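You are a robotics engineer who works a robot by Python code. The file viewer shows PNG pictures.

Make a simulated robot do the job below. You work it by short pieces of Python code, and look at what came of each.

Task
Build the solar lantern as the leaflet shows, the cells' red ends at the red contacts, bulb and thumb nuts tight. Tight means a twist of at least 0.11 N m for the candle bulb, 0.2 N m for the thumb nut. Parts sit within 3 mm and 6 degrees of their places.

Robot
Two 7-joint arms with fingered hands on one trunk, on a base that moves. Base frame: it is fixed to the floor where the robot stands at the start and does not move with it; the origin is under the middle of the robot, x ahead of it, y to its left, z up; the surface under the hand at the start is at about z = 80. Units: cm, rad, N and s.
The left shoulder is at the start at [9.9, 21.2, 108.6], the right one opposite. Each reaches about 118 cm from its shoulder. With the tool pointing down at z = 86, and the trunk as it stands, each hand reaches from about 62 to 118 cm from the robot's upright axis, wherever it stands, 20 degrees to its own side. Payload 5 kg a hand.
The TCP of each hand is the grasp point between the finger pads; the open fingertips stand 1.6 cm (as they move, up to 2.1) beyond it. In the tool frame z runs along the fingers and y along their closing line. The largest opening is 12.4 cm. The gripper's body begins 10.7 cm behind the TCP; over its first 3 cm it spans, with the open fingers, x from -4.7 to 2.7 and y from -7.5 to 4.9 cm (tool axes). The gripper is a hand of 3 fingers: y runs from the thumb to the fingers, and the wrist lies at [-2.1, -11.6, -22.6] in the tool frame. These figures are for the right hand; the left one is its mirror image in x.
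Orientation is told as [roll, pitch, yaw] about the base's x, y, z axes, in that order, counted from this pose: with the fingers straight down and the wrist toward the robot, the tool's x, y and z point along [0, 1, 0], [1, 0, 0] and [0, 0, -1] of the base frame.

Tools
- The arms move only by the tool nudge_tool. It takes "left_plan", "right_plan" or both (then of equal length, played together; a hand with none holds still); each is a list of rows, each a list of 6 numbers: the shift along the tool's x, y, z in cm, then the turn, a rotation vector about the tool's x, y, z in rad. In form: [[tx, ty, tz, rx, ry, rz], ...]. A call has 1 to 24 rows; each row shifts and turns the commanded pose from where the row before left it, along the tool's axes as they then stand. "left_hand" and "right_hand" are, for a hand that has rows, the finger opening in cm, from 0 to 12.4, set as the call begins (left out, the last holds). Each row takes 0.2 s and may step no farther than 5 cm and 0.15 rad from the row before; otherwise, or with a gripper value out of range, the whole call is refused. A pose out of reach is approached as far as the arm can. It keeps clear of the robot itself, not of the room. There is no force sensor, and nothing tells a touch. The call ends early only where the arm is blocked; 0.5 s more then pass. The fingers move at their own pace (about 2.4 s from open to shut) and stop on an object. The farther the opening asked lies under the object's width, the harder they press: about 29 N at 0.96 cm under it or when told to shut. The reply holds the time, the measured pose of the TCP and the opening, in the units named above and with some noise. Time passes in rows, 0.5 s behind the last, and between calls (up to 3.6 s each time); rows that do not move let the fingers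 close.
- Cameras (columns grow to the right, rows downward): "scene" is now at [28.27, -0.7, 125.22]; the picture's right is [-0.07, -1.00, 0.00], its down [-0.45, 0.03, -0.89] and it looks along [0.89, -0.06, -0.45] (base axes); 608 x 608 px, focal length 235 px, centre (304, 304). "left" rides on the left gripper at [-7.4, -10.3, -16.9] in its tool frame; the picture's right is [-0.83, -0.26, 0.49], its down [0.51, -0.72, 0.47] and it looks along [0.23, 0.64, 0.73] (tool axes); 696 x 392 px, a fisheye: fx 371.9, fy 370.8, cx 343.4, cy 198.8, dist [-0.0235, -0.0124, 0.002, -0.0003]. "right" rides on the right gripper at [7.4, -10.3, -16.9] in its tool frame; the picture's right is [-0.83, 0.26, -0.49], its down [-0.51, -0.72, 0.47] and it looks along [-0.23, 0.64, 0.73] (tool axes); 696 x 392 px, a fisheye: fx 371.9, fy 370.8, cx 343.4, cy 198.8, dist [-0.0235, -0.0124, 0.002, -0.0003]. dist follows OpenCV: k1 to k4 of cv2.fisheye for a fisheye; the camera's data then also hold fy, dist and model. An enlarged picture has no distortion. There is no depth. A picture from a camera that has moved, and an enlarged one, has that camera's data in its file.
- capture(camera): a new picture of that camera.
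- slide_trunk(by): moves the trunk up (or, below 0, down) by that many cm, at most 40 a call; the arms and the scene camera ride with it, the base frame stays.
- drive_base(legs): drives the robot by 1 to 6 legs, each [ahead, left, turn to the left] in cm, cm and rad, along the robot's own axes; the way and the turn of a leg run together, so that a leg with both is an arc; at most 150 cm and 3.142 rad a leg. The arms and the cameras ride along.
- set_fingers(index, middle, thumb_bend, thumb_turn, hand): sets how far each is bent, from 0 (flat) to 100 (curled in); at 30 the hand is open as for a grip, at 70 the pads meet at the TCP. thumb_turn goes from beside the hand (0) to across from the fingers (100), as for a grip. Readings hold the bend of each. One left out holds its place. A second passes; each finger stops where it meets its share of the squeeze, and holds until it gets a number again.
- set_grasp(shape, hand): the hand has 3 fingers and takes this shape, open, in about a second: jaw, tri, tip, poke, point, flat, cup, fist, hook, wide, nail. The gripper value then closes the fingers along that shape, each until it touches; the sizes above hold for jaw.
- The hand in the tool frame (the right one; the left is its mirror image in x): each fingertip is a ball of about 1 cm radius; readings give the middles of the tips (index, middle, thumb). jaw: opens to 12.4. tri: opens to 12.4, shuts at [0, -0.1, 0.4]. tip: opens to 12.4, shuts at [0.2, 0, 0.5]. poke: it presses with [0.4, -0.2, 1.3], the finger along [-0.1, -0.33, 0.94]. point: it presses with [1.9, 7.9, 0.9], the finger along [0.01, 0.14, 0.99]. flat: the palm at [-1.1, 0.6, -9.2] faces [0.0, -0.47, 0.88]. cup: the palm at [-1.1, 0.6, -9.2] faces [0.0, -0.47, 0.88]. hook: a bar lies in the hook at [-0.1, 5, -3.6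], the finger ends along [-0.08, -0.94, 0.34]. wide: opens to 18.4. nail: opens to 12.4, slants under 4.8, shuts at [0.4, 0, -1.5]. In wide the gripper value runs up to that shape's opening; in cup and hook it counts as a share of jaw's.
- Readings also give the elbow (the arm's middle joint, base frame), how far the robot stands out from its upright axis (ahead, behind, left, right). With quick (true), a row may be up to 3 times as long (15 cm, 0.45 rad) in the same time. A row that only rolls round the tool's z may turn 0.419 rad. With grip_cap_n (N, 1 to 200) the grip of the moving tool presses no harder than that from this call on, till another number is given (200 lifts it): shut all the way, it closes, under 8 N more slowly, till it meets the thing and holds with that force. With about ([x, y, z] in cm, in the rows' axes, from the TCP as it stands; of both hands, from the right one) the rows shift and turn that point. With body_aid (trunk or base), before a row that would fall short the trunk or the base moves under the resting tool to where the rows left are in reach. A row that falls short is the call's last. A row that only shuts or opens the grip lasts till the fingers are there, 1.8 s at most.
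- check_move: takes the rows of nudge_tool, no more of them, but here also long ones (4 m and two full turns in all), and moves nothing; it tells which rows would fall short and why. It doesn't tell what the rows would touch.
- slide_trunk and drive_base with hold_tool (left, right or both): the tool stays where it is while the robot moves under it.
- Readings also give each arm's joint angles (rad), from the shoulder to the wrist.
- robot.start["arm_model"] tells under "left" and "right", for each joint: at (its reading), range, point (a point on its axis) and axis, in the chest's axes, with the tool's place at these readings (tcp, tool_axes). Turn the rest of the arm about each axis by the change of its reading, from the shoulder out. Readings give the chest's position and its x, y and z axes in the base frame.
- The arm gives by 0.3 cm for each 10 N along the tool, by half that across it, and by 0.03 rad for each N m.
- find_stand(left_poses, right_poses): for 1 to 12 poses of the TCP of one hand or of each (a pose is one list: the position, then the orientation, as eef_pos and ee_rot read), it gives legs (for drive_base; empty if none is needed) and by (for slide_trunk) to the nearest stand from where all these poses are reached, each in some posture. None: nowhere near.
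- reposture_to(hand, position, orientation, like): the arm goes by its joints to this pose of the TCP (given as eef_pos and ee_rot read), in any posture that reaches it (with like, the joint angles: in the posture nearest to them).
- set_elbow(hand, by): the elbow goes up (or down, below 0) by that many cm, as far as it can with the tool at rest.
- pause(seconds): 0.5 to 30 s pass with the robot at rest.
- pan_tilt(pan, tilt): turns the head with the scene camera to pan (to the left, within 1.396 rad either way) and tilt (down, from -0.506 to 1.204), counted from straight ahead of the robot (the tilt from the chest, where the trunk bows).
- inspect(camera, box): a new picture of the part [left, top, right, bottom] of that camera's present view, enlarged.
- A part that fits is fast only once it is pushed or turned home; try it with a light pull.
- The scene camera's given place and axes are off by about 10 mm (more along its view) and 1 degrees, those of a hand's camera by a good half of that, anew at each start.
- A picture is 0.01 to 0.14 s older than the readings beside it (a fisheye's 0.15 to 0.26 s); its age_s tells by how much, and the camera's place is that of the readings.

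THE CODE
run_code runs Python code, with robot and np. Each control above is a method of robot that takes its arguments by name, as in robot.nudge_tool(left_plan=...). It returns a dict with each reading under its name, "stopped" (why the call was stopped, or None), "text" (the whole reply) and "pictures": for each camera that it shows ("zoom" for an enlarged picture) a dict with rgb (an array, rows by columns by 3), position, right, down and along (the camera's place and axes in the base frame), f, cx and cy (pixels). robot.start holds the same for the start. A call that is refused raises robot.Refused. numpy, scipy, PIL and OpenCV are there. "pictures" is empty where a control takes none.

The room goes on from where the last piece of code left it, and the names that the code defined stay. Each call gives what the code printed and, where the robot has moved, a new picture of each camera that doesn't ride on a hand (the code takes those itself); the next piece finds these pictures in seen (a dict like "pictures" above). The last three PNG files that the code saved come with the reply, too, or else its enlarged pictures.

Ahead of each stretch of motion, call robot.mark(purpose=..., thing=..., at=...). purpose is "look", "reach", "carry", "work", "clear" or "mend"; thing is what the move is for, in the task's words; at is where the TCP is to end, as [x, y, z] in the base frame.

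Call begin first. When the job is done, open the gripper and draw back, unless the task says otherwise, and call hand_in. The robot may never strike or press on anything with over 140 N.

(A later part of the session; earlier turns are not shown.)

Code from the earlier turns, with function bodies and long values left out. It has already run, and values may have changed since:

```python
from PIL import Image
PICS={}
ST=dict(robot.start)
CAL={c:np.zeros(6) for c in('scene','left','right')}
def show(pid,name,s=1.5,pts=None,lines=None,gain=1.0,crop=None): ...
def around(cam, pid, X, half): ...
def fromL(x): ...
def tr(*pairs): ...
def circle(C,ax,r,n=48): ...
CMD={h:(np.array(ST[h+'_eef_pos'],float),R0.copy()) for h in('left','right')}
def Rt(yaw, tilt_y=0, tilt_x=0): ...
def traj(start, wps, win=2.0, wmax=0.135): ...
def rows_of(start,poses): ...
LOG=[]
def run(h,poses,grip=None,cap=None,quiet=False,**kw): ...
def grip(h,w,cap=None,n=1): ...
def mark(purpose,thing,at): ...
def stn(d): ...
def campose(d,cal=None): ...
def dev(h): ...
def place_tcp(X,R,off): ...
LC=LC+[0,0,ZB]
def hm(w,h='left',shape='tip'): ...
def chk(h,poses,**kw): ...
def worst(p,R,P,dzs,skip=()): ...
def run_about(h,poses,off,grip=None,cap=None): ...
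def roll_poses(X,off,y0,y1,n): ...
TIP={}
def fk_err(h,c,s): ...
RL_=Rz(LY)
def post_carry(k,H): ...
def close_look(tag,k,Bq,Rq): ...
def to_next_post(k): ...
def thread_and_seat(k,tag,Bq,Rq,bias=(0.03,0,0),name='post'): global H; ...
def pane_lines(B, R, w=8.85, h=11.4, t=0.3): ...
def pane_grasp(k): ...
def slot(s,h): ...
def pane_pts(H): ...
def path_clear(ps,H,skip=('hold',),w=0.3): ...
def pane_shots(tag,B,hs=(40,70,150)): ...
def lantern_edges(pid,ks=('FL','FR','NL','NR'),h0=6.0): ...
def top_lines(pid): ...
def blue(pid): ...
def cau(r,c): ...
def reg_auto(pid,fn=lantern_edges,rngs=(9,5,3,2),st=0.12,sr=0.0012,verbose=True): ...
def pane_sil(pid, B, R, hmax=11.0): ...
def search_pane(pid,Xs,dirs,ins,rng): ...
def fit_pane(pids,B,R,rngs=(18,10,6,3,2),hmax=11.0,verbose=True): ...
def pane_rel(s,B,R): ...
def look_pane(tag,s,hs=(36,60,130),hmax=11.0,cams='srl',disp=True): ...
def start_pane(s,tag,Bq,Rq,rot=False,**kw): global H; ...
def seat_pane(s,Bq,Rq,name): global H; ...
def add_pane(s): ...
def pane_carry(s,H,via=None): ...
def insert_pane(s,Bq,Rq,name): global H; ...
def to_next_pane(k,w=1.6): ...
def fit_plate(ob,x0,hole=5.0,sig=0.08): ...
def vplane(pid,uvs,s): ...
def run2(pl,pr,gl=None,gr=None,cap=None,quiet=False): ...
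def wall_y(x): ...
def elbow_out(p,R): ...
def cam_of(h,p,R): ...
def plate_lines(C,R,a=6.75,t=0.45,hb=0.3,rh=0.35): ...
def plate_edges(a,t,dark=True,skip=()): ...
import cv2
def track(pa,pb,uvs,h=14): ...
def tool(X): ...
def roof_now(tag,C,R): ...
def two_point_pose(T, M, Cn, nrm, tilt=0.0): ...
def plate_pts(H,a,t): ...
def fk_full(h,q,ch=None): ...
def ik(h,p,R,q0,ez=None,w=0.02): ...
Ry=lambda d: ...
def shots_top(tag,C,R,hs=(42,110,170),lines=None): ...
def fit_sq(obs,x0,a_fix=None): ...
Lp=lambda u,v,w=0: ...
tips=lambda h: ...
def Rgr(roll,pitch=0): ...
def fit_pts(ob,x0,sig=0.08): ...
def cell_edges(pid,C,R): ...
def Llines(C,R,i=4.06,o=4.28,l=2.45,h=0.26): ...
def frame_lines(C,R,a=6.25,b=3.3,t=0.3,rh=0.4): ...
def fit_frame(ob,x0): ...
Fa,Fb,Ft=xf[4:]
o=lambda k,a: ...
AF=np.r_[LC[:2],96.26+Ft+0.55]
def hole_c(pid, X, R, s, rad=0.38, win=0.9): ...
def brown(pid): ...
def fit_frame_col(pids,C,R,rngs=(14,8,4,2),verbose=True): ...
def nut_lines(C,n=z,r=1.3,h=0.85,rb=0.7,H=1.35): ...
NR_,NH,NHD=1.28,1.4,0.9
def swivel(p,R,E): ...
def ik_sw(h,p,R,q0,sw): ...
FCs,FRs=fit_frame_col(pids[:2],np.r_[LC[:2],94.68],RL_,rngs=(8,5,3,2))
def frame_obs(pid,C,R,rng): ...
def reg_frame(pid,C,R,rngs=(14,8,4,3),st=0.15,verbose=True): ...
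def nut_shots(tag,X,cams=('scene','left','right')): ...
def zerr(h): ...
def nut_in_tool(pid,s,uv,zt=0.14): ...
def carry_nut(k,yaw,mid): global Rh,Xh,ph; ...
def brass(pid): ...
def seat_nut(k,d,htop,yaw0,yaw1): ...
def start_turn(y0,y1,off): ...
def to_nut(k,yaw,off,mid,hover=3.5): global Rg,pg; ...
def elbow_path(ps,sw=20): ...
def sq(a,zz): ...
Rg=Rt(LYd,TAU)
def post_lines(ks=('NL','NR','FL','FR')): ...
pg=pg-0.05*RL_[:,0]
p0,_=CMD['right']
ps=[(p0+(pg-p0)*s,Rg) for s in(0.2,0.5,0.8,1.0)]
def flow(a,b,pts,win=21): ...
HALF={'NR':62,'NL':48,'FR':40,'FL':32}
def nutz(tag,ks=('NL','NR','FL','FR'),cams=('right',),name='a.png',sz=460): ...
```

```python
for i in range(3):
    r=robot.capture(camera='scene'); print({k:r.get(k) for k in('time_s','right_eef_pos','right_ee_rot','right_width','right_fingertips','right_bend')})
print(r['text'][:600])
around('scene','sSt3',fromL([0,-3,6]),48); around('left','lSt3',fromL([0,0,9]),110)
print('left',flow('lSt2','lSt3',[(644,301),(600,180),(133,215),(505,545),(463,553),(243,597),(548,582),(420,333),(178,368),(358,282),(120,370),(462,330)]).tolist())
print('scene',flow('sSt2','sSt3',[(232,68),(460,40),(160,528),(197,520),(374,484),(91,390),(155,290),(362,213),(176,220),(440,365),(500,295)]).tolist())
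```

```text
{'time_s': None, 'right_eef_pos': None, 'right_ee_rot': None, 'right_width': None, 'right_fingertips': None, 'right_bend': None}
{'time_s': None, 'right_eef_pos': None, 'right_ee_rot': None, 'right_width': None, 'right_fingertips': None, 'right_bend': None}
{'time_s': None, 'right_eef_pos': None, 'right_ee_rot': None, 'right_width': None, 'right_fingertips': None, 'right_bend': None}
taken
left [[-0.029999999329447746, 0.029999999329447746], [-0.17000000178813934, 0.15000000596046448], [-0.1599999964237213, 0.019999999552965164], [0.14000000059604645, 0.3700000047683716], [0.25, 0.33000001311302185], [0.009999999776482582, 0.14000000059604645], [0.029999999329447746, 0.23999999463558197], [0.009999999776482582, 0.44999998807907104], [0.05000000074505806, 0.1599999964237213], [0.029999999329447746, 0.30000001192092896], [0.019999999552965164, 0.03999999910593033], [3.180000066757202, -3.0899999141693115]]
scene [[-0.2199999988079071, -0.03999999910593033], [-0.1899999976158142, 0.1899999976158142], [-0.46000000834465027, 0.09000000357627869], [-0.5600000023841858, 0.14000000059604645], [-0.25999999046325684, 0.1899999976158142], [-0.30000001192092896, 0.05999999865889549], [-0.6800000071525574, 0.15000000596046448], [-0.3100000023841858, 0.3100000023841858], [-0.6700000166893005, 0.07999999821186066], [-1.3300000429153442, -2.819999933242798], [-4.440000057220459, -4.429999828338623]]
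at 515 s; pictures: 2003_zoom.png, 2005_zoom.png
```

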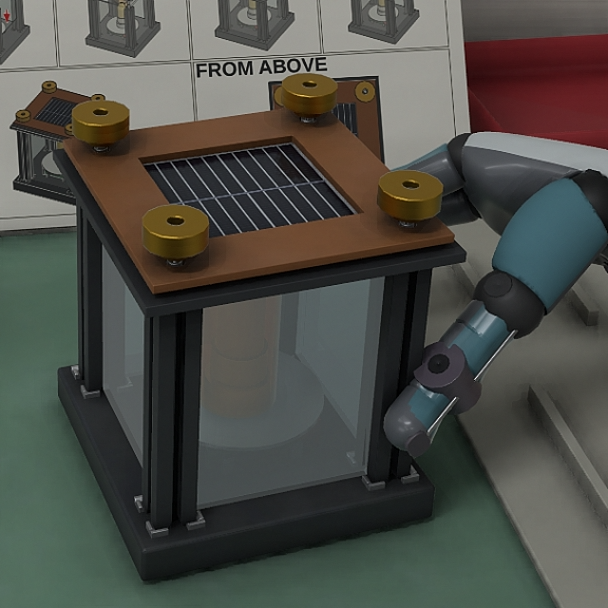

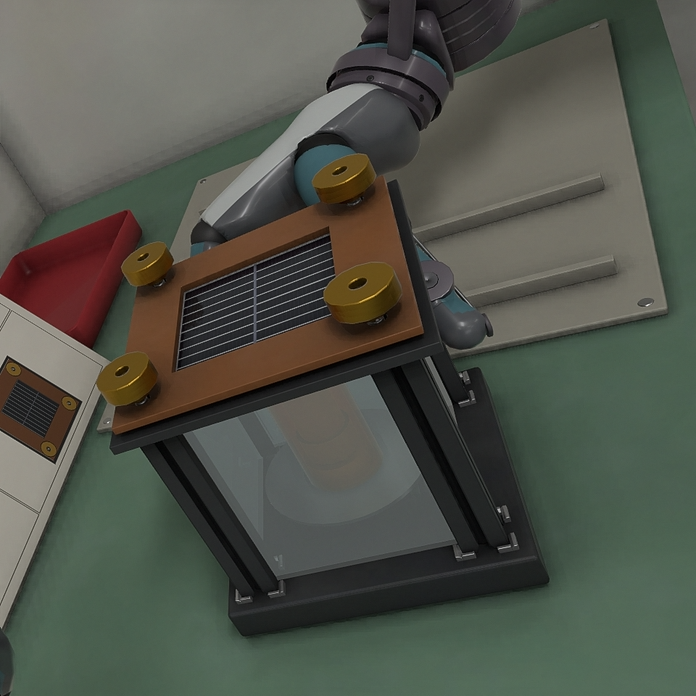

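```python
JL=np.array([0.33,0.16,0.]); DEVL=np.zeros(3)
def Xn(k,zt): return np.array([TIP[k][0],TIP[k][1],zt])-DEVL
PL=hm(3.8,'left','jaw')
y0=80; pN=place_tcp(Xn('NL',96.72),Rt(y0),JL)
wps=[(np.array([77.5,4,103.5]),Rt(5,0,-8),4.0,0.14),(pN+[0,0,3.6],Rt(y0-6),4.0,0.14),(pN+[0,0,1.8],Rt(y0),2.0),(pN,Rt(y0),1.0)]
psL=traj(CMD['left'],wps,2.0); print(len(psL))
p0,_=CMD['right']; pr=[(p0+np.array([0.13,-0.12,0])*min(1,(i+1)/4),Rg) for i in range(len(psL))]
r=robot.check_move(left_plan=rows_of(CMD['left'],psL),right_plan=rows_of(CMD['right'],pr)); print(r['text'][:200])
print([(worst(p,R,PL,[0])[0][1]) for p,R in psL])
if 'every row' in r['text']:
    mark('reach','thumb nut',pN); run2(psL+[psL[-1]],pr+[pr[-1]],gl=3.8)
    print(ST['left_fingertips'],ST['right_fingertips'],ST['left_joint angles'],ST['left_elbow'],ST['chest position'])
    around('left','lA',TIP['NL'],60); around('right','rA',TIP['NL']+[0,0,0.3],80); around('scene','sA',TIP['NL'],14)
```

```text
22
every row is in reach
left fingertips at the last pose, as now bent (base frame): [[77.4, -5.4, 96.0], [74.9, -4.9, 96.0], [75.9, -8.6, 96.2]]
right fingertips at the last pose, as now bent (base fram
[(16.69, 'nutOnFL'), (15.89, 'nutOnFL'), (14.86, 'nutOnFL'), (13.89, 'nutOnFL'), (12.97, 'nutOnFL'), (12.09, 'nutOnFL'), (11.26, 'nutOnFL'), (10.49, 'nutOnFL'), (9.76, 'nutOnFL'), (8.75, 'nutOnNL'), (7.33, 'nutOnNL'), (6.02, 'nutOnNL'), (4.85, 'nutOnNL'), (3.89, 'nutOnNL'), (3.25, 'nutOnNL'), (2.9, 'nutOnNL'), (2.63, 'nutOnNL'), (2.31, 'nutOnNL'), (1.56, 'nutOnNL'), (0.83, 'nutOnNL'), (0.72, 'nutOnNL'), (0.53, 'roof')]
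left t 522.1 pos [76.13 -6.77 96.54] err [-0.176  0.241 -0.18 ] rot err(deg) [ 0.103 -0.076  0.099] w 3.89 stopped None
right t 522.1 pos [ 83.45 -15.59  86.08] err [ 0.184 -0.174  0.155] rot err(deg) [-0.094  0.095 -0.269] w 11.48 stopped None
[[-0.9, 2.99, 0.52], [1.51, 2.85, 0.52], [0.0, -3.03, 0.29]] [[0.75, 6.81, 0.52], [-1.6, 6.38, 0.41], [-0.06, -6.94, 0.27]] [2.634, 0.082, -1.925, 1.433, 1.724, -1.906, 2.597] [53.71, 21.74, 127.54] [8.26, -0.07, 109.78]
at 523 s; pictures: scene, 2009_zoom.png, 2011_zoom.png, 2013_zoom.png
```

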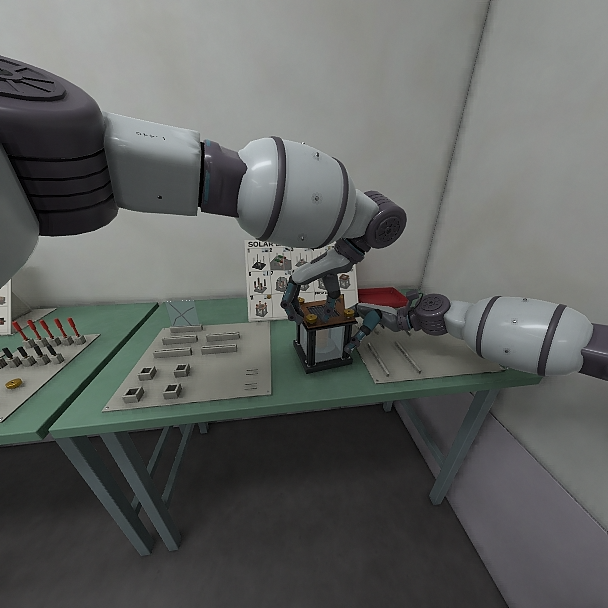

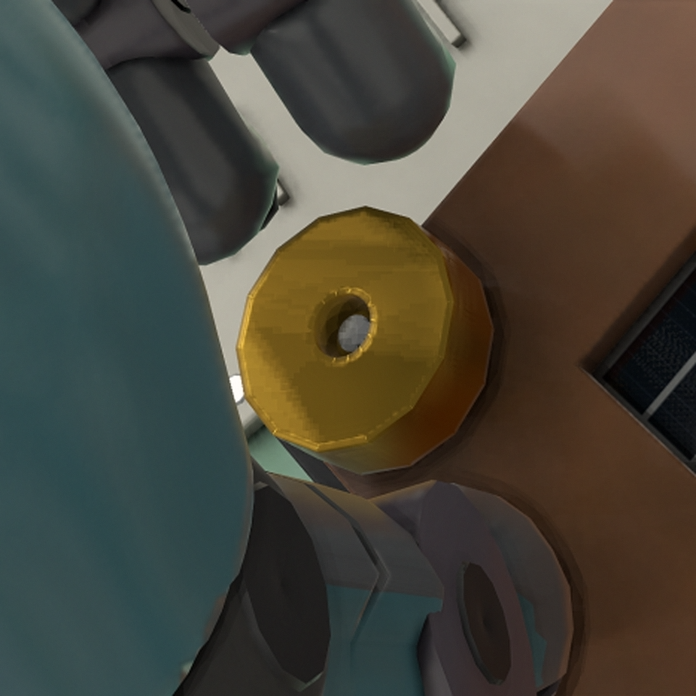

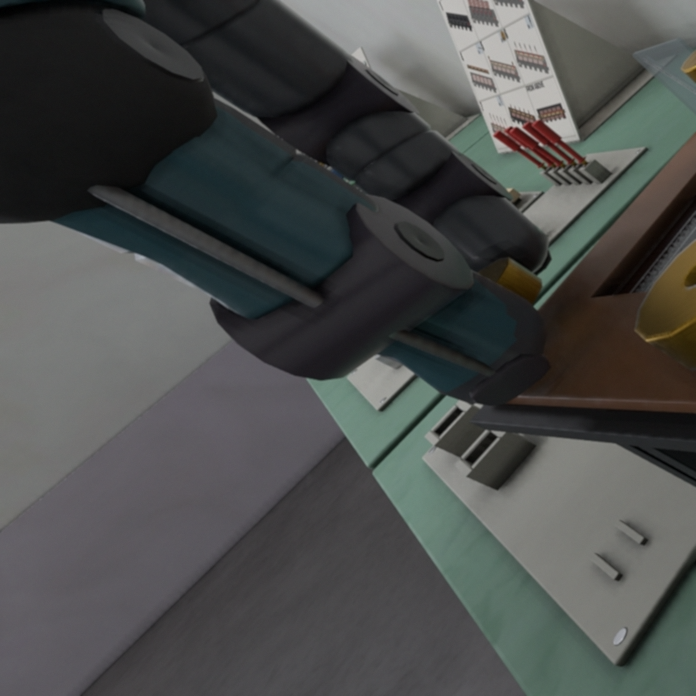

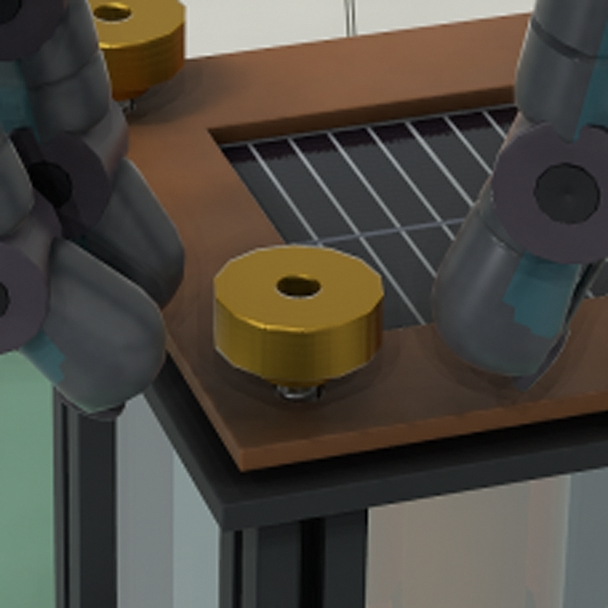

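```python
dev('left'); dev('right'); print(fk_err('left',CMD['left'],ST))
around('scene','sSt4',fromL([0,-3,6]),48)
print('scene',flow('sSt3','sSt4',[(232,68),(460,40),(160,528),(197,520),(374,484),(91,390),(155,290),(455,242),(176,220),(440,365),(500,295)]).round(1).tolist())
for zt in(0.0,0.1,0.2): print(zt,nut_in_tool('lA',1,(346,326),zt))
around('left','lAw',AF-np.array([0,0,3]),180); reg_frame('lAw',FCs,FRs); reg_frame('sSt4',FCs,FRs)
print(tr(('lA',1,(346,326)),('sA',1,(298,285))))
show('sA','a.png',1.5,lines=[circle(v,campose(PICS['sA'])[0]-v,1.0 if k=='t' else 0.95) for k,v in tips('left').items()]+nut_lines(np.array([*TIP['NL'][:2],96.55]),h=0.9,H=1.38,r=NR_,rb=0.67),gain=1.5)
```

```text
  dev left [76.188 -6.953 96.658] off [-0.118  0.058 -0.062] [ 0.075 -0.178  0.061]
  dev right [ 83.517 -15.689  86.016] off [ 0.251 -0.273  0.091] [-0.128 -0.017 -0.519]
(array([-0.197,  0.083, -0.025]), array([ 0.055, -0.11 ,  0.068]))
scene [[0.6000000238418579, 2.0], [1.899999976158142, 10.100000381469727], [-0.6000000238418579, 1.899999976158142], [-0.20000000298023224, 2.200000047683716], [1.399999976158142, 3.299999952316284], [0.6000000238418579, 1.7999999523162842], [-0.10000000149011612, 0.4000000059604645], [1.399999976158142, 1.399999976158142], [-0.10000000149011612, -0.0], [3.4000000953674316, 2.5], [31.0, -3.0]]
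0.0 [ 0.057 -0.082  0.   ]
0.1 [ 0.099 -0.022  0.1  ]
0.2 [0.141 0.037 0.2  ]
  regF lAw [-0.002  0.137 -0.078] n 270 med 0.48
  regF sSt4 [ 0.249 -0.007 -0.077] n 194 med 0.5
(array([76.104, -6.828, 96.473]), array([0.072, 0.072]))
at 526 s; pictures: a.png
```

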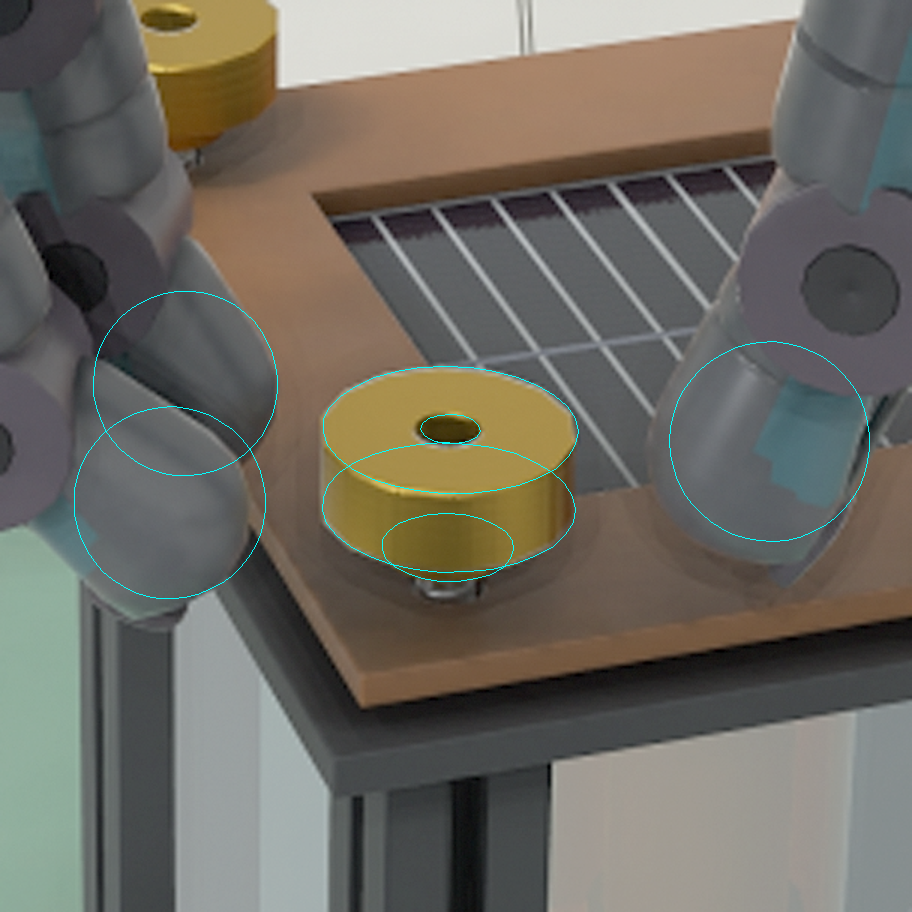

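```python
rows=[]
for h,c,s in LOG:
    if h=='left' and np.linalg.norm(c[0][:2]-LC[:2])<12 and c[1][2,2]<-0.97:
        yaw=np.degrees(np.arctan2(c[1][1,1],c[1][0,1])); e=np.array(s['left_eef_pos'])-c[0]; f=fk_err('left',c,s)[0]
        rows.append((s['time_s'],yaw,*c[0],*e,*f,s['left_width']))
A=np.array(rows); print(len(A))
for lo in range(-160,100,20):
    m=(A[:,1]>=lo)&(A[:,1]<lo+20)
    if m.any(): print(lo,m.sum(),np.median(A[m,5:8],0).round(2),np.median(A[m,8:11],0).round(2),'sd',A[m,5:8].std(0).round(2))
print(np.round(A[-25:],2))
```

```text
107
-160 3 [-0.11  0.17  0.19] [-0.09  0.1   0.24] sd [0.04 0.07 0.12]
-140 3 [ 0.02 -0.05  0.05] [-0.01  0.01  0.13] sd [0.11 0.05 0.08]
-120 1 [-0.01  0.02  0.18] [0.03 0.04 0.05] sd [0. 0. 0.]
-80 34 [-0.06  0.05 -0.01] [-0.08  0.07 -0.01] sd [0.1  0.13 0.28]
-60 1 [-0.19  0.03 -0.02] [-0.03  0.08 -0.1 ] sd [0. 0. 0.]
-40 1 [-0.01  0.1   0.16] [-0.02  0.09  0.19] sd [0. 0. 0.]
-20 11 [-0.04  0.05  0.  ] [-0.06  0.03  0.05] sd [0.1  0.09 0.15]
0 30 [-0.06  0.09 -0.04] [-0.08  0.11 -0.07] sd [0.06 0.06 0.15]
20 12 [-0.06  0.07  0.05] [-0.02  0.06  0.07] sd [0.09 0.11 0.26]
60 7 [ 0.06 -0.01  0.05] [ 0.02 -0.08  0.01] sd [0.08 0.1  0.16]
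80 2 [-0.08  0.12 -0.07] [-0.14  0.07 -0.05] sd [0.09 0.13 0.11]
[[275.1   15.82  76.11  -6.57  92.14   0.01   0.16   0.04   0.03   0.19   0.07   1.57]
 [276.7   15.82  76.11  -6.57  92.14  -0.06   0.18  -0.08  -0.03   0.02  -0.16   3.43]
 [278.2   10.    76.11  -4.07 101.64  -0.03   0.02  -0.02  -0.03   0.11  -0.28   3.43]
 [289.    13.73  86.94  -9.43 107.21   0.05   0.06  -0.13  -0.02   0.15  -0.05   0.  ]
 [290.7   11.75  86.99  -9.3  104.09  -0.13  -0.06  -0.07  -0.15  -0.05  -0.16   0.  ]
 [292.2   11.75  87.13  -9.25 103.04  -0.12   0.07   0.02  -0.12   0.02  -0.18   0.  ]
 [294.7   11.69  87.08  -9.32  92.12  -0.02   0.03  -0.09  -0.11   0.12   0.07   0.  ]
 [296.1   11.69  87.08  -9.32  92.12  -0.05   0.04  -0.15  -0.12   0.12  -0.11   1.5 ]
 [305.3  -78.31  80.83  -5.78 107.05  -0.01   0.05  -0.22   0.08   0.17  -0.11   0.04]
 [306.9  -76.21  81.14  -5.65 104.15  -0.04   0.17  -0.07  -0.08   0.25  -0.16   0.04]
 [308.6  -76.21  81.09  -5.68 103.09   0.05   0.09  -0.04  -0.14   0.14  -0.09   0.04]
 [311.1  -76.23  81.07  -5.67  92.13  -0.04   0.12   0.08   0.01  -0.06   0.1    0.04]
 [312.7  -76.23  81.07  -5.67  92.13   0.08   0.05  -0.17   0.01  -0.02  -0.19   1.55]
 [323.5  -77.27  83.32 -15.44 107.06  -0.07  -0.07  -0.2   -0.17   0.1   -0.23   0.  ]
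 [325.1  -77.19  83.52 -15.29 104.04  -0.1    0.03  -0.27  -0.01   0.14  -0.28   0.  ]
 [326.9  -77.19  83.48 -15.38 103.07  -0.06   0.05  -0.15  -0.11   0.15  -0.22   0.  ]
 [329.4  -77.29  83.48 -15.4   92.14  -0.11   0.11  -0.09  -0.09   0.17  -0.05   0.  ]
 [330.8  -77.29  83.48 -15.4   92.14  -0.03   0.19  -0.25  -0.11   0.17  -0.21   1.49]
 [341.6   12.72  77.28 -11.44 107.06  -0.15   0.16  -0.05  -0.17   0.13  -0.2    0.03]
 [343.1   13.8   77.4  -11.76 104.13  -0.01   0.08  -0.15  -0.19   0.09  -0.14   0.03]
 [344.8   13.8   77.32 -11.8  103.1   -0.17   0.19  -0.21  -0.21   0.11  -0.11   0.03]
 [347.3   13.69  77.37 -11.8   92.19  -0.1    0.18   0.03  -0.06   0.1    0.11   0.05]
 [349.6   13.69  77.37 -11.8   92.19  -0.15   0.23  -0.22  -0.05   0.15  -0.13   1.58]
 [351.4   -3.88  77.43  -2.83 101.9   -0.11   0.05  -0.22  -0.06   0.08  -0.37   1.57]
 [522.1   80.    76.31  -7.01  96.72  -0.18   0.24  -0.18  -0.2    0.08  -0.03   3.89]]
at 526 s; pictures: none, as the robot has not moved
```

```python
DEVL=np.array([-0.10,0.14,-0.06])
def stroke_poses(k,zt,y0,y1,step):
    n=int(np.ceil(np.radians(abs(y1-y0))/step))+1; return roll_poses(Xn(k,zt),JL,y0,y1,n)
zt=96.68; y0,y1=80,-136
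ps=stroke_poses('NL',zt,y0,y1,0.18); s0=(place_tcp(Xn('NL',zt),Rt(y0),JL),Rt(y0)); print(len(ps))
r=chk('left',[s0]+ps); print([min((worst(p,R,PL,[0],skip=('nutOnNL','rodNL','roof'))[0][1]) for p,R in ps)])
if 'every row' in r['text']:
    mark('work','thumb nut',ps[-1][0])
    run_about('left',[s0,s0]+ps,JL,grip=0.8,cap=9); print(zerr('left'),ST['left_fingertips'],ST['left_bend'],ST['right_fingertips'],ST['right_eef_pos'],ST['left_joint angles'],ST['chest position'])
    around('left','lB',TIP['NL'],60); around('right','rB',TIP['NL']+[0,0,0.3],80); around('scene','sB',TIP['NL'],14)
```

```text
22
every row is in reach
left fingertips at the last pose, as now bent (base frame): [[73.1, -7.8, 96.0], [74.9, -9.6, 96.0], [78.0, -4.4, 96.3]]
[(1.89, 'glL')]
left t 532.9 pos [75.89 -6.36 96.63] err [-0.104  0.228 -0.11 ] rot err(deg) [-0.367 -0.115 -0.02 ] w 1.84 stopped None
[-0.126 -0.11  -0.096] [[-0.96, 1.66, 0.34], [1.46, 1.89, 0.55], [0.05, -1.95, 0.27]] [66.0, 64.0, 64.0, 100.0] [[0.75, 6.81, 0.52], [-1.6, 6.38, 0.41], [-0.06, -6.94, 0.27]] [83.47, -15.56, 86.07] [2.267, 0.318, -1.447, 1.23, 2.227, -1.623, -1.389] [8.4, 0.0, 109.9]
at 534 s; pictures: scene, 2025_zoom.png, 2027_zoom.png, 2029_zoom.png
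```

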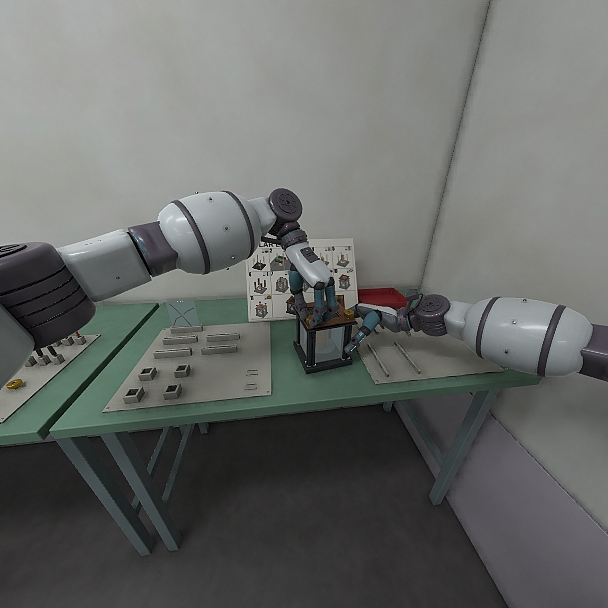

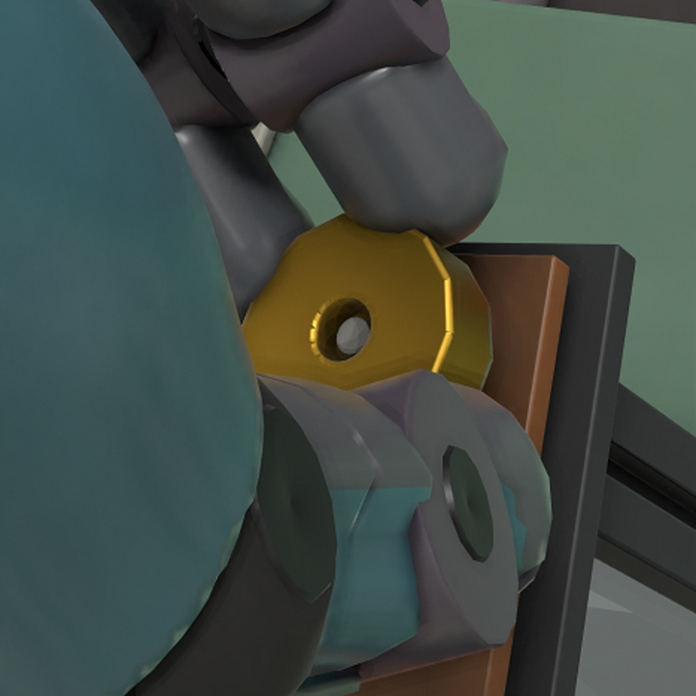

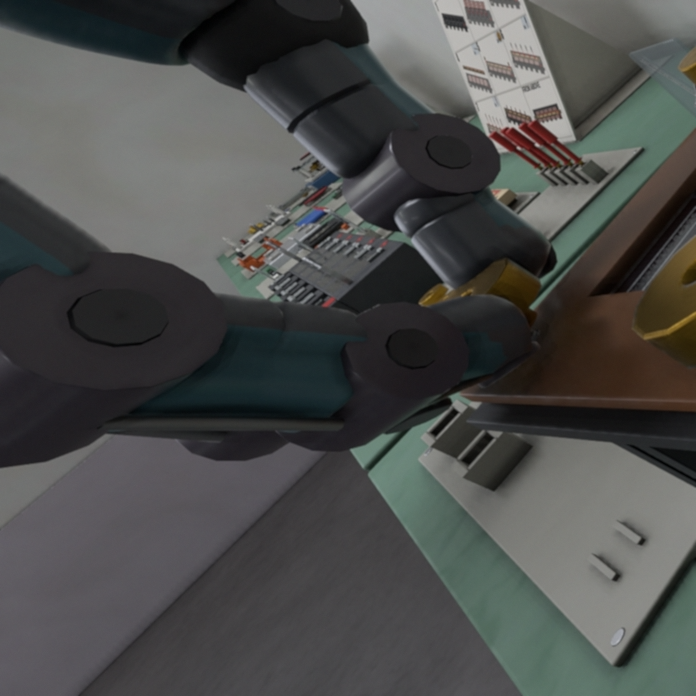

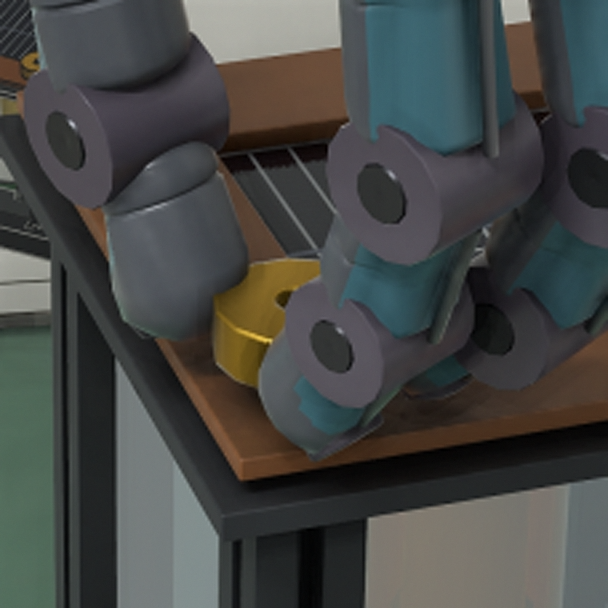

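```python
def back(k,zt0,zt1,y1,y0,w=3.6,step=0.26):
    ps=stroke_poses(k,zt0,y1,y0,step); s0=CMD['left']
    rows=[s0]+ps
    if abs(zt1-zt0)>1e-3: rows+=[(ps[-1][0]+[0,0,zt1-zt0],ps[-1][1])]
    mark('work','thumb nut',rows[-1][0]); run_about('left',rows,JL,grip=w)
back('NL',96.68,96.68,-136,80); print(ST['left_fingertips'])
around('left','lC',TIP['NL'],60); around('scene','sC',TIP['NL'],14)
print(flow('sA','sC',[(240,470),(222,528),(210,130),(298,285),(112,14),(330,243)],31).round(2).tolist())
print(flow('lA','lC',[(346,326),(583,366),(353,333)],41).round(2).tolist())
```

```text
left t 538.8 pos [76.39 -6.98 96.47] err [-0.016  0.171 -0.27 ] rot err(deg) [ 0.099 -0.425 -0.188] w 3.64 stopped None
[[-0.96, 2.63, 0.52], [1.64, 2.88, 0.55], [-0.02, -2.71, 0.36]]
[[-1.590000033378601, 6.070000171661377], [-1.440000057220459, 5.940000057220459], [-0.7799999713897705, 5.369999885559082], [-1.9800000190734863, 9.300000190734863], [-0.11999999731779099, 5.570000171661377], [2.059999942779541, 10.319999694824219]]
[[-4.78000020980835, -5.829999923706055], [-5.380000114440918, -5.739999771118164], [-2.940000057220459, -5.650000095367432]]
at 539 s; pictures: scene, 2033_zoom.png, 2035_zoom.png
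```

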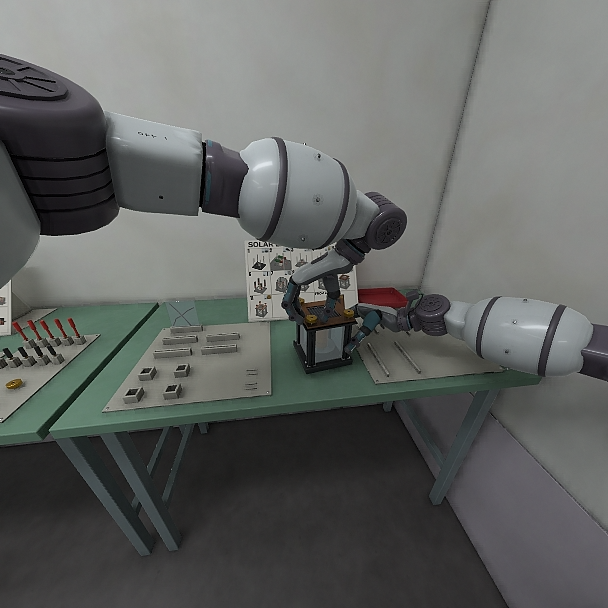

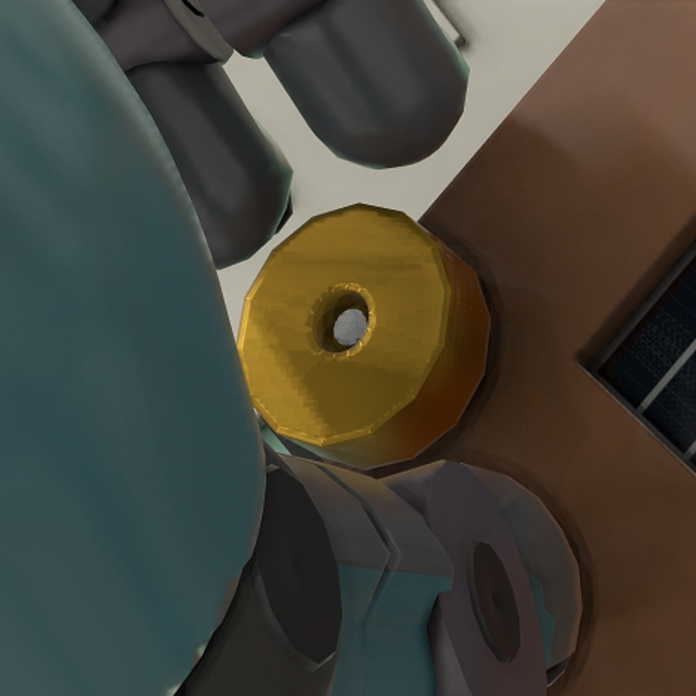

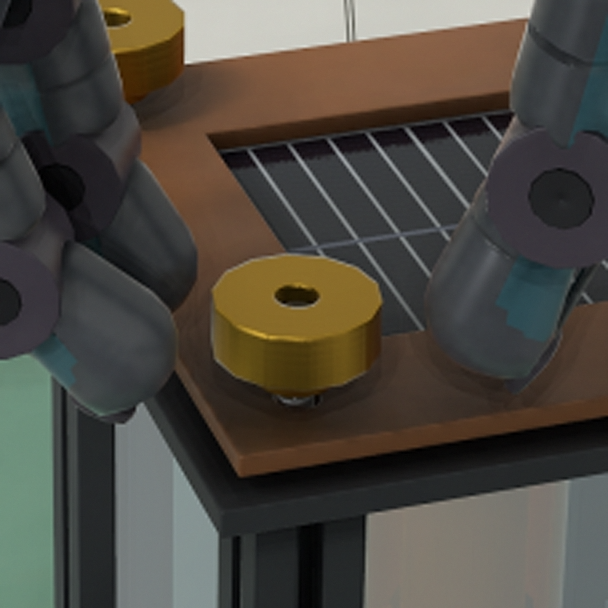

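```python
around('left','lCw',AF-np.array([0,0,3]),180); reg_frame('lCw',FCs,FRs)
around('scene','sCw',fromL([0,0,11]),36); reg_frame('sCw',FCs,FRs)
around('right','rCw',fromL([0,-2,10]),190); reg_frame('rCw',FCs,FRs)
T=tips('left'); print(T); dev('left')
around('right','rC',T['t']-[0,0,0.8],50); around('scene','sC2',T['t']-[0,0,0.6],9); around('left','lC2',T['t']-[0,0,0.6],45)
ims=[]
for pid in('rC','sC2','lC2'):
    show(pid,'t.png',620/PICS[pid]['rgb'].shape[0],lines=[circle(T['t'],campose(PICS[pid])[0]-T['t'],1.0)],gain=1.9); ims.append(np.array(Image.open('t.png').convert('RGB')))
Image.fromarray(np.hstack(ims)).save('a.png')
print(tr(('lC',1,(343,321)),('sC',1,(296,295))))
```

```text
regF lCw [0.207 0.163 0.058] n 273 med 0.29
  regF sCw [ 0.133  0.004 -0.015] n 193 med 0.48
  regF rCw [ 0.081  0.308 -0.131] n 258 med 0.5
{'i': array([77.808, -4.728, 96.22 ]), 'm': array([75.291, -4.03 , 96.19 ]), 't': array([75.955, -9.823, 96.38 ])}
  dev left [76.17  -7.106 96.488] off [-0.235  0.045 -0.252] [ 0.295 -0.43  -0.28 ]
(array([76.09 , -6.77 , 96.436]), array([0.024, 0.024]))
at 544 s; pictures: t.png, a.png
```

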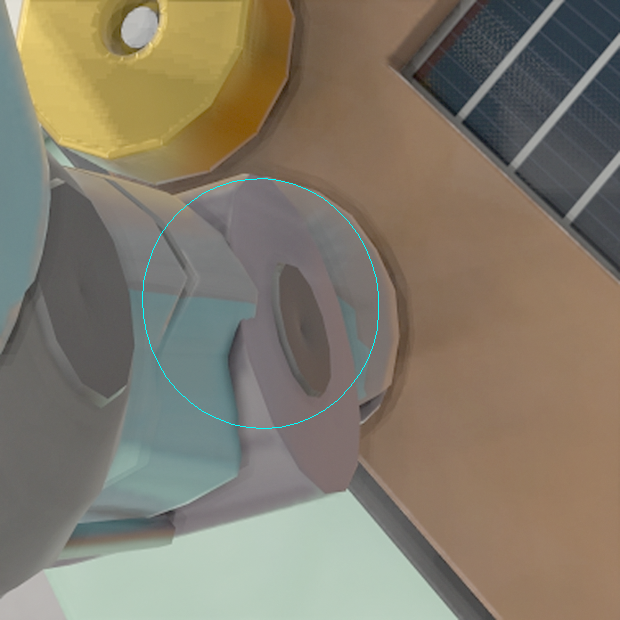

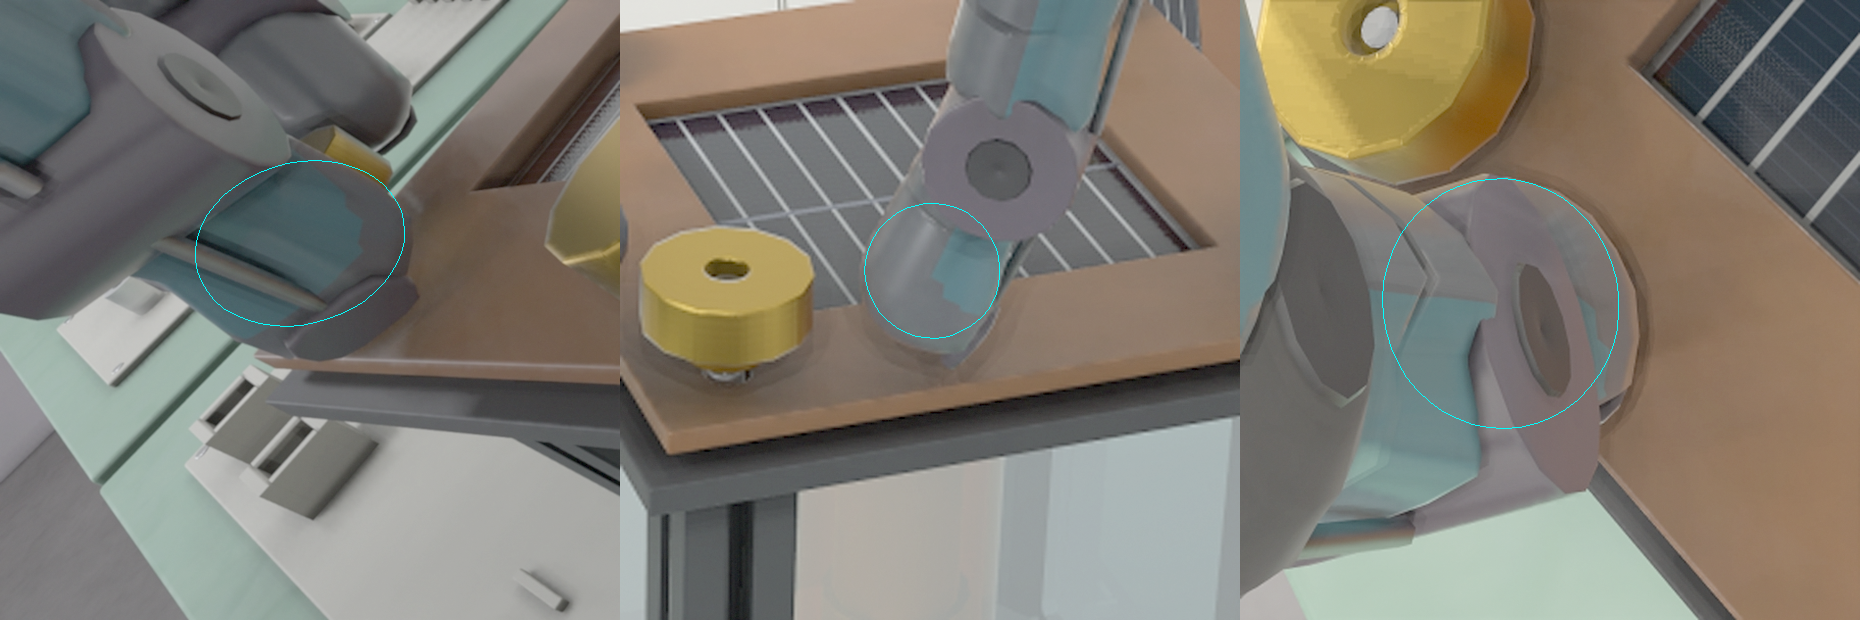

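```python
for uv in((385,341),(370,352),(400,325)):
    print(tr(('rC',620/696,uv),('sC2',620/608,(331,364))))
print('frame top',FCs,Ft if 'Ft' in globals() else None)
print(CMD['left'][0])
```

```text
(array([ 75.508, -10.113,  94.971]), array([0.054, 0.054]))
(array([ 75.344, -10.097,  95.037]), array([0.085, 0.085]))
(array([ 75.705, -10.123,  94.919]), array([0.008, 0.008]))
frame top [ 82.052 -10.499  94.674] 0.3264549658413079
[76.406 -7.151 96.74 ]
at 544 s; pictures: none, as the robot has not moved
```

```python
DEVL=np.array([-0.08,0.16,-0.06])
TURN={'NL':216.,'NR':138.,'FL':69.,'FR':111.}
def yawL(): R=CMD['left'][1]; return np.degrees(np.arctan2(R[1,1],R[0,1]))
def turn(k,zt,y1,cap=9,step=0.2,first=False):
    y0=yawL(); s0=(place_tcp(Xn(k,zt),Rt(y0),JL),Rt(y0)); ps=stroke_poses(k,zt,y0,y1,step)
    lead=[s0,s0] if np.linalg.norm(s0[0]-CMD['left'][0])>1e-3 else [s0]
    mark('work','thumb nut',ps[-1][0]); r=run_about('left',lead+ps,JL,grip=0.8,cap=cap); TURN[k]+=y0-y1
    t=np.array(ST['left_fingertips']); print('   ',k,'turn',round(TURN[k]),'tips',t.tolist(),'bend',ST['left_bend'],'R',ST['right_eef_pos'],ST['right_width'])
    return r['stopped'] is None and abs(t[2,0])<0.16 and 1.5<ST['left_width']<2.2
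def back(k,zt,y0,w=3.6,step=0.26):
    y1=yawL(); z0=(CMD['left'][0]+DEVL)[2]; ps=stroke_poses(k,z0,y1,y0,step); rows=[CMD['left']]+ps
    if abs(zt-z0)>1e-3: rows+=[(ps[-1][0]+[0,0,zt-z0],ps[-1][1])]
    mark('work','thumb nut',rows[-1][0]); r=run_about('left',rows,JL,grip=w); return r['stopped'] is None
ps=stroke_poses('NL',96.6,80,-150,0.3)+stroke_poses('NL',96.6,-150,90,0.6); r=chk('left',ps)
print(min((worst(p,R,PL,[0],skip=('nutOnNL','rodNL','roof'))[0][1]) for p,R in ps))
if 'every row' in r['text']:
    for zt,zn in((96.68,96.68),(96.68,96.62),(96.62,96.56)):
        if not turn('NL',zt,-150): break
        if not back('NL',zn,90): break
    around('scene','sD',TIP['NL'],14); around('left','lD',TIP['NL'],60)
```

```text
every row is in reach
left fingertips at the last pose, as now bent (base frame): [[77.2, -4.3, 96.0], [74.7, -4.1, 96.0], [76.3, -9.8, 96.2]]
(1.75, 'glN')
left t 551.9 pos [75.78 -6.26 96.62] err [-0.282  0.33  -0.12 ] rot err(deg) [-0.632 -0.164 -0.343] w 1.49 stopped None
    NL turn 446 tips [[-0.91, 1.68, 0.52], [1.53, 1.77, 0.42], [-0.07, -1.81, 0.31]] bend [66.0, 65.0, 65.0, 100.0] R [83.45, -15.56, 86.09] 11.45
at 552 s; pictures: scene, 2053_zoom.png, 2055_zoom.png
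```

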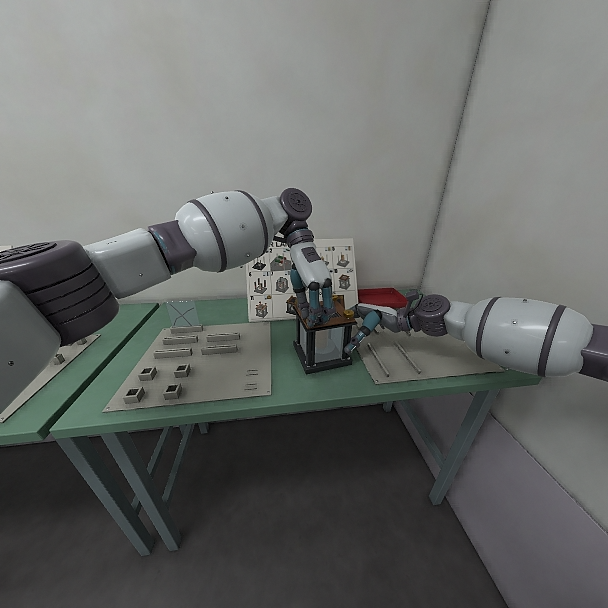

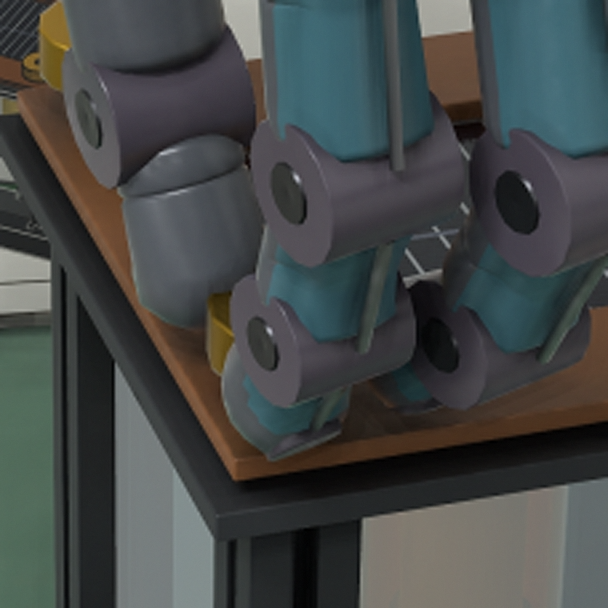

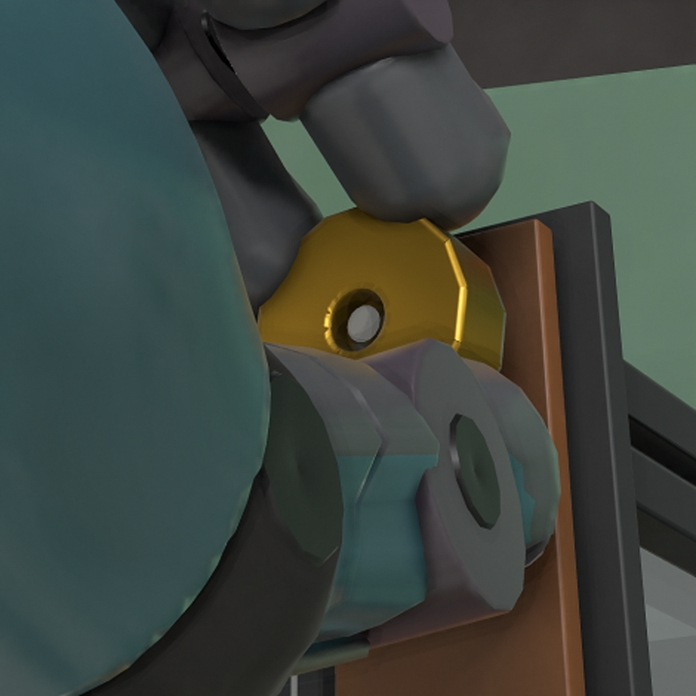

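```python
def turn(k,zt,y1,cap=9,step=0.2):
    y0=yawL(); s0=(place_tcp(Xn(k,zt),Rt(y0),JL),Rt(y0)); ps=stroke_poses(k,zt,y0,y1,step)
    lead=[s0,s0] if np.linalg.norm(s0[0]-CMD['left'][0])>1e-3 else [s0]
    mark('work','thumb nut',ps[-1][0]); r=run_about('left',lead+ps,JL,grip=0.8,cap=cap); TURN[k]+=y0-y1
    t=np.array(ST['left_fingertips']); gap=(t[0,1]+t[1,1])/2-t[2,1]
    print('   ',k,'turn',round(TURN[k]),'tips',t.tolist(),'gap',round(gap,2),'bend',ST['left_bend'],'R',ST['right_eef_pos'],ST['right_width'])
    return r['stopped'] is None and abs(t[2,0])<0.18 and 3.25<gap<4.2
ok=back('NL',96.62,88)
for zt,zn in((96.62,96.57),(96.57,96.53)):
    if not(ok and turn('NL',zt,-146)): break
    ok=back('NL',zn,88)
around('scene','sD',TIP['NL'],14); around('left','lD',TIP['NL'],60)
print(flow('sA','sD',[(240,470),(222,528),(210,130),(298,285)],31).round(2).tolist())
```

```text
left t 557.7 pos [76.32 -7.05 96.62] err [-0.093  0.078 -0.06 ] rot err(deg) [-0.233 -0.107  0.007] w 3.57 stopped None
left t 563.7 pos [75.85 -6.23 96.53] err [-0.187  0.363 -0.15 ] rot err(deg) [-0.46  -0.24  -0.161] w 1.66 stopped None
    NL turn 680 tips [[-0.83, 1.69, 0.51], [1.49, 1.75, 0.35], [-0.08, -1.95, 0.32]] gap 3.67 bend [65.0, 65.0, 65.0, 100.0] R [83.45, -15.55, 86.08] 11.37
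left t 569.0 pos [76.4  -7.15 96.49] err [-0.013 -0.022 -0.14 ] rot err(deg) [ 0.219 -0.295 -0.166] w 3.45 stopped None
left t 575.0 pos [75.89 -6.25 96.59] err [-0.147  0.343 -0.04 ] rot err(deg) [-0.19  -0.128  0.068] w 1.55 stopped None
    NL turn 914 tips [[-0.85, 1.58, 0.53], [1.49, 1.84, 0.55], [-0.06, -1.88, 0.25]] gap 3.59 bend [65.0, 64.0, 65.0, 100.0] R [83.43, -15.56, 86.06] 11.32
left t 580.1 pos [76.3  -6.99 96.5 ] err [-0.113  0.138 -0.09 ] rot err(deg) [-0.015 -0.458  0.293] w 3.65 stopped None
[[-17.559999465942383, 5.179999828338623], [-15.239999771118164, 9.460000038146973], [-6.599999904632568, 4.710000038146973], [-8.399999618530273, 17.479999542236328]]
at 581 s; pictures: scene, 2063_zoom.png, 2065_zoom.png
```

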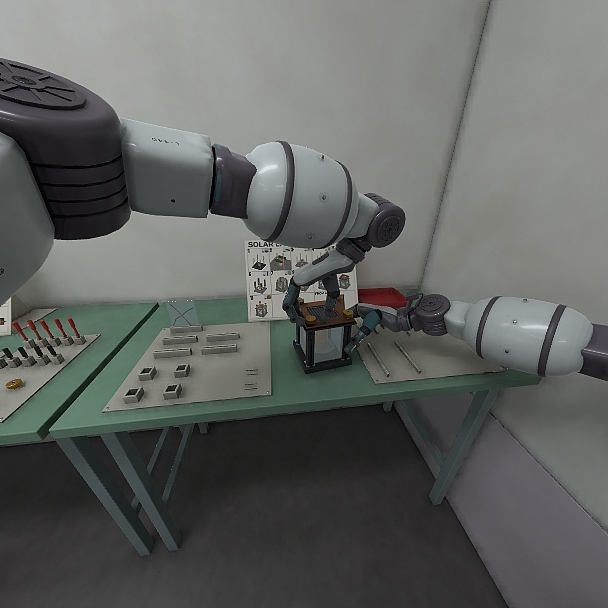

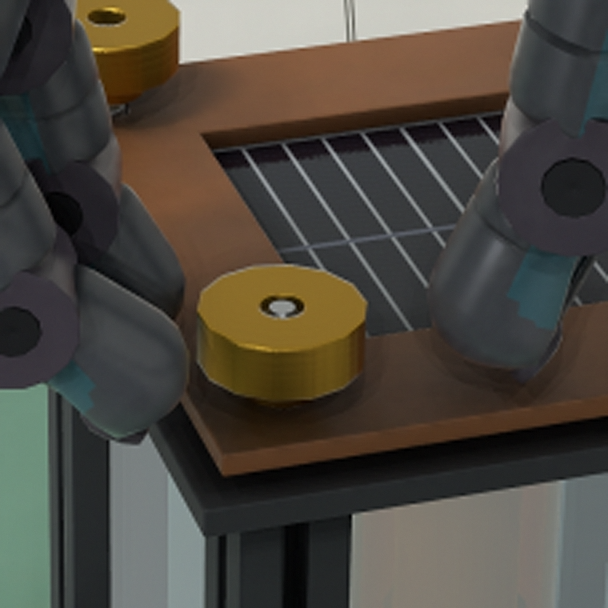

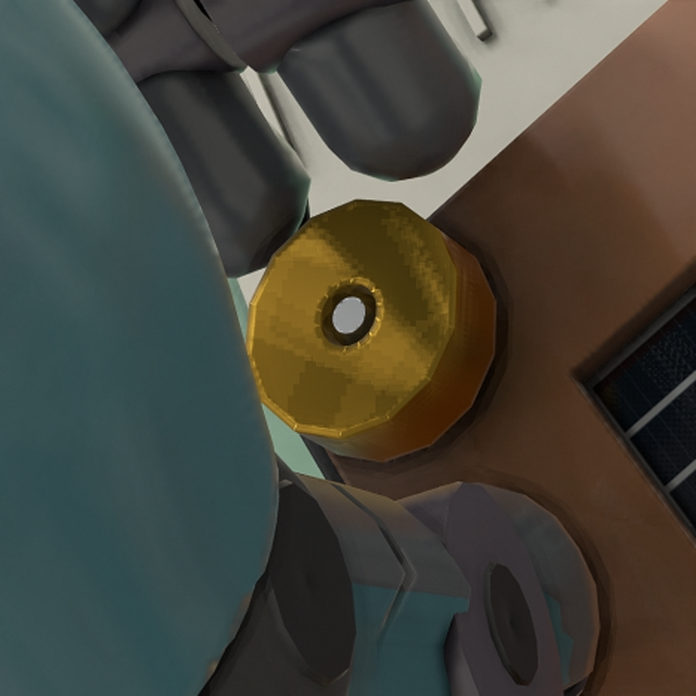

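```python
around('scene','sE',fromL([0,-3,6]),48); around('left','lEw',AF-np.array([0,0,3]),180); around('right','rEw',fromL([0,-2,10]),190)
A=PICS['sSt2']['rgb']; B_=PICS['sE']['rgb']; Image.fromarray(np.hstack([A,B_])).save('a.png')
print(ST['right_fingertips'],ST['right_bend'])
```

```text
[[0.81, 6.83, 0.51], [-1.59, 6.41, 0.46], [0.04, -6.79, 0.38]] [32.0, 35.0, 33.0, 98.0]
at 583 s; pictures: a.png
```

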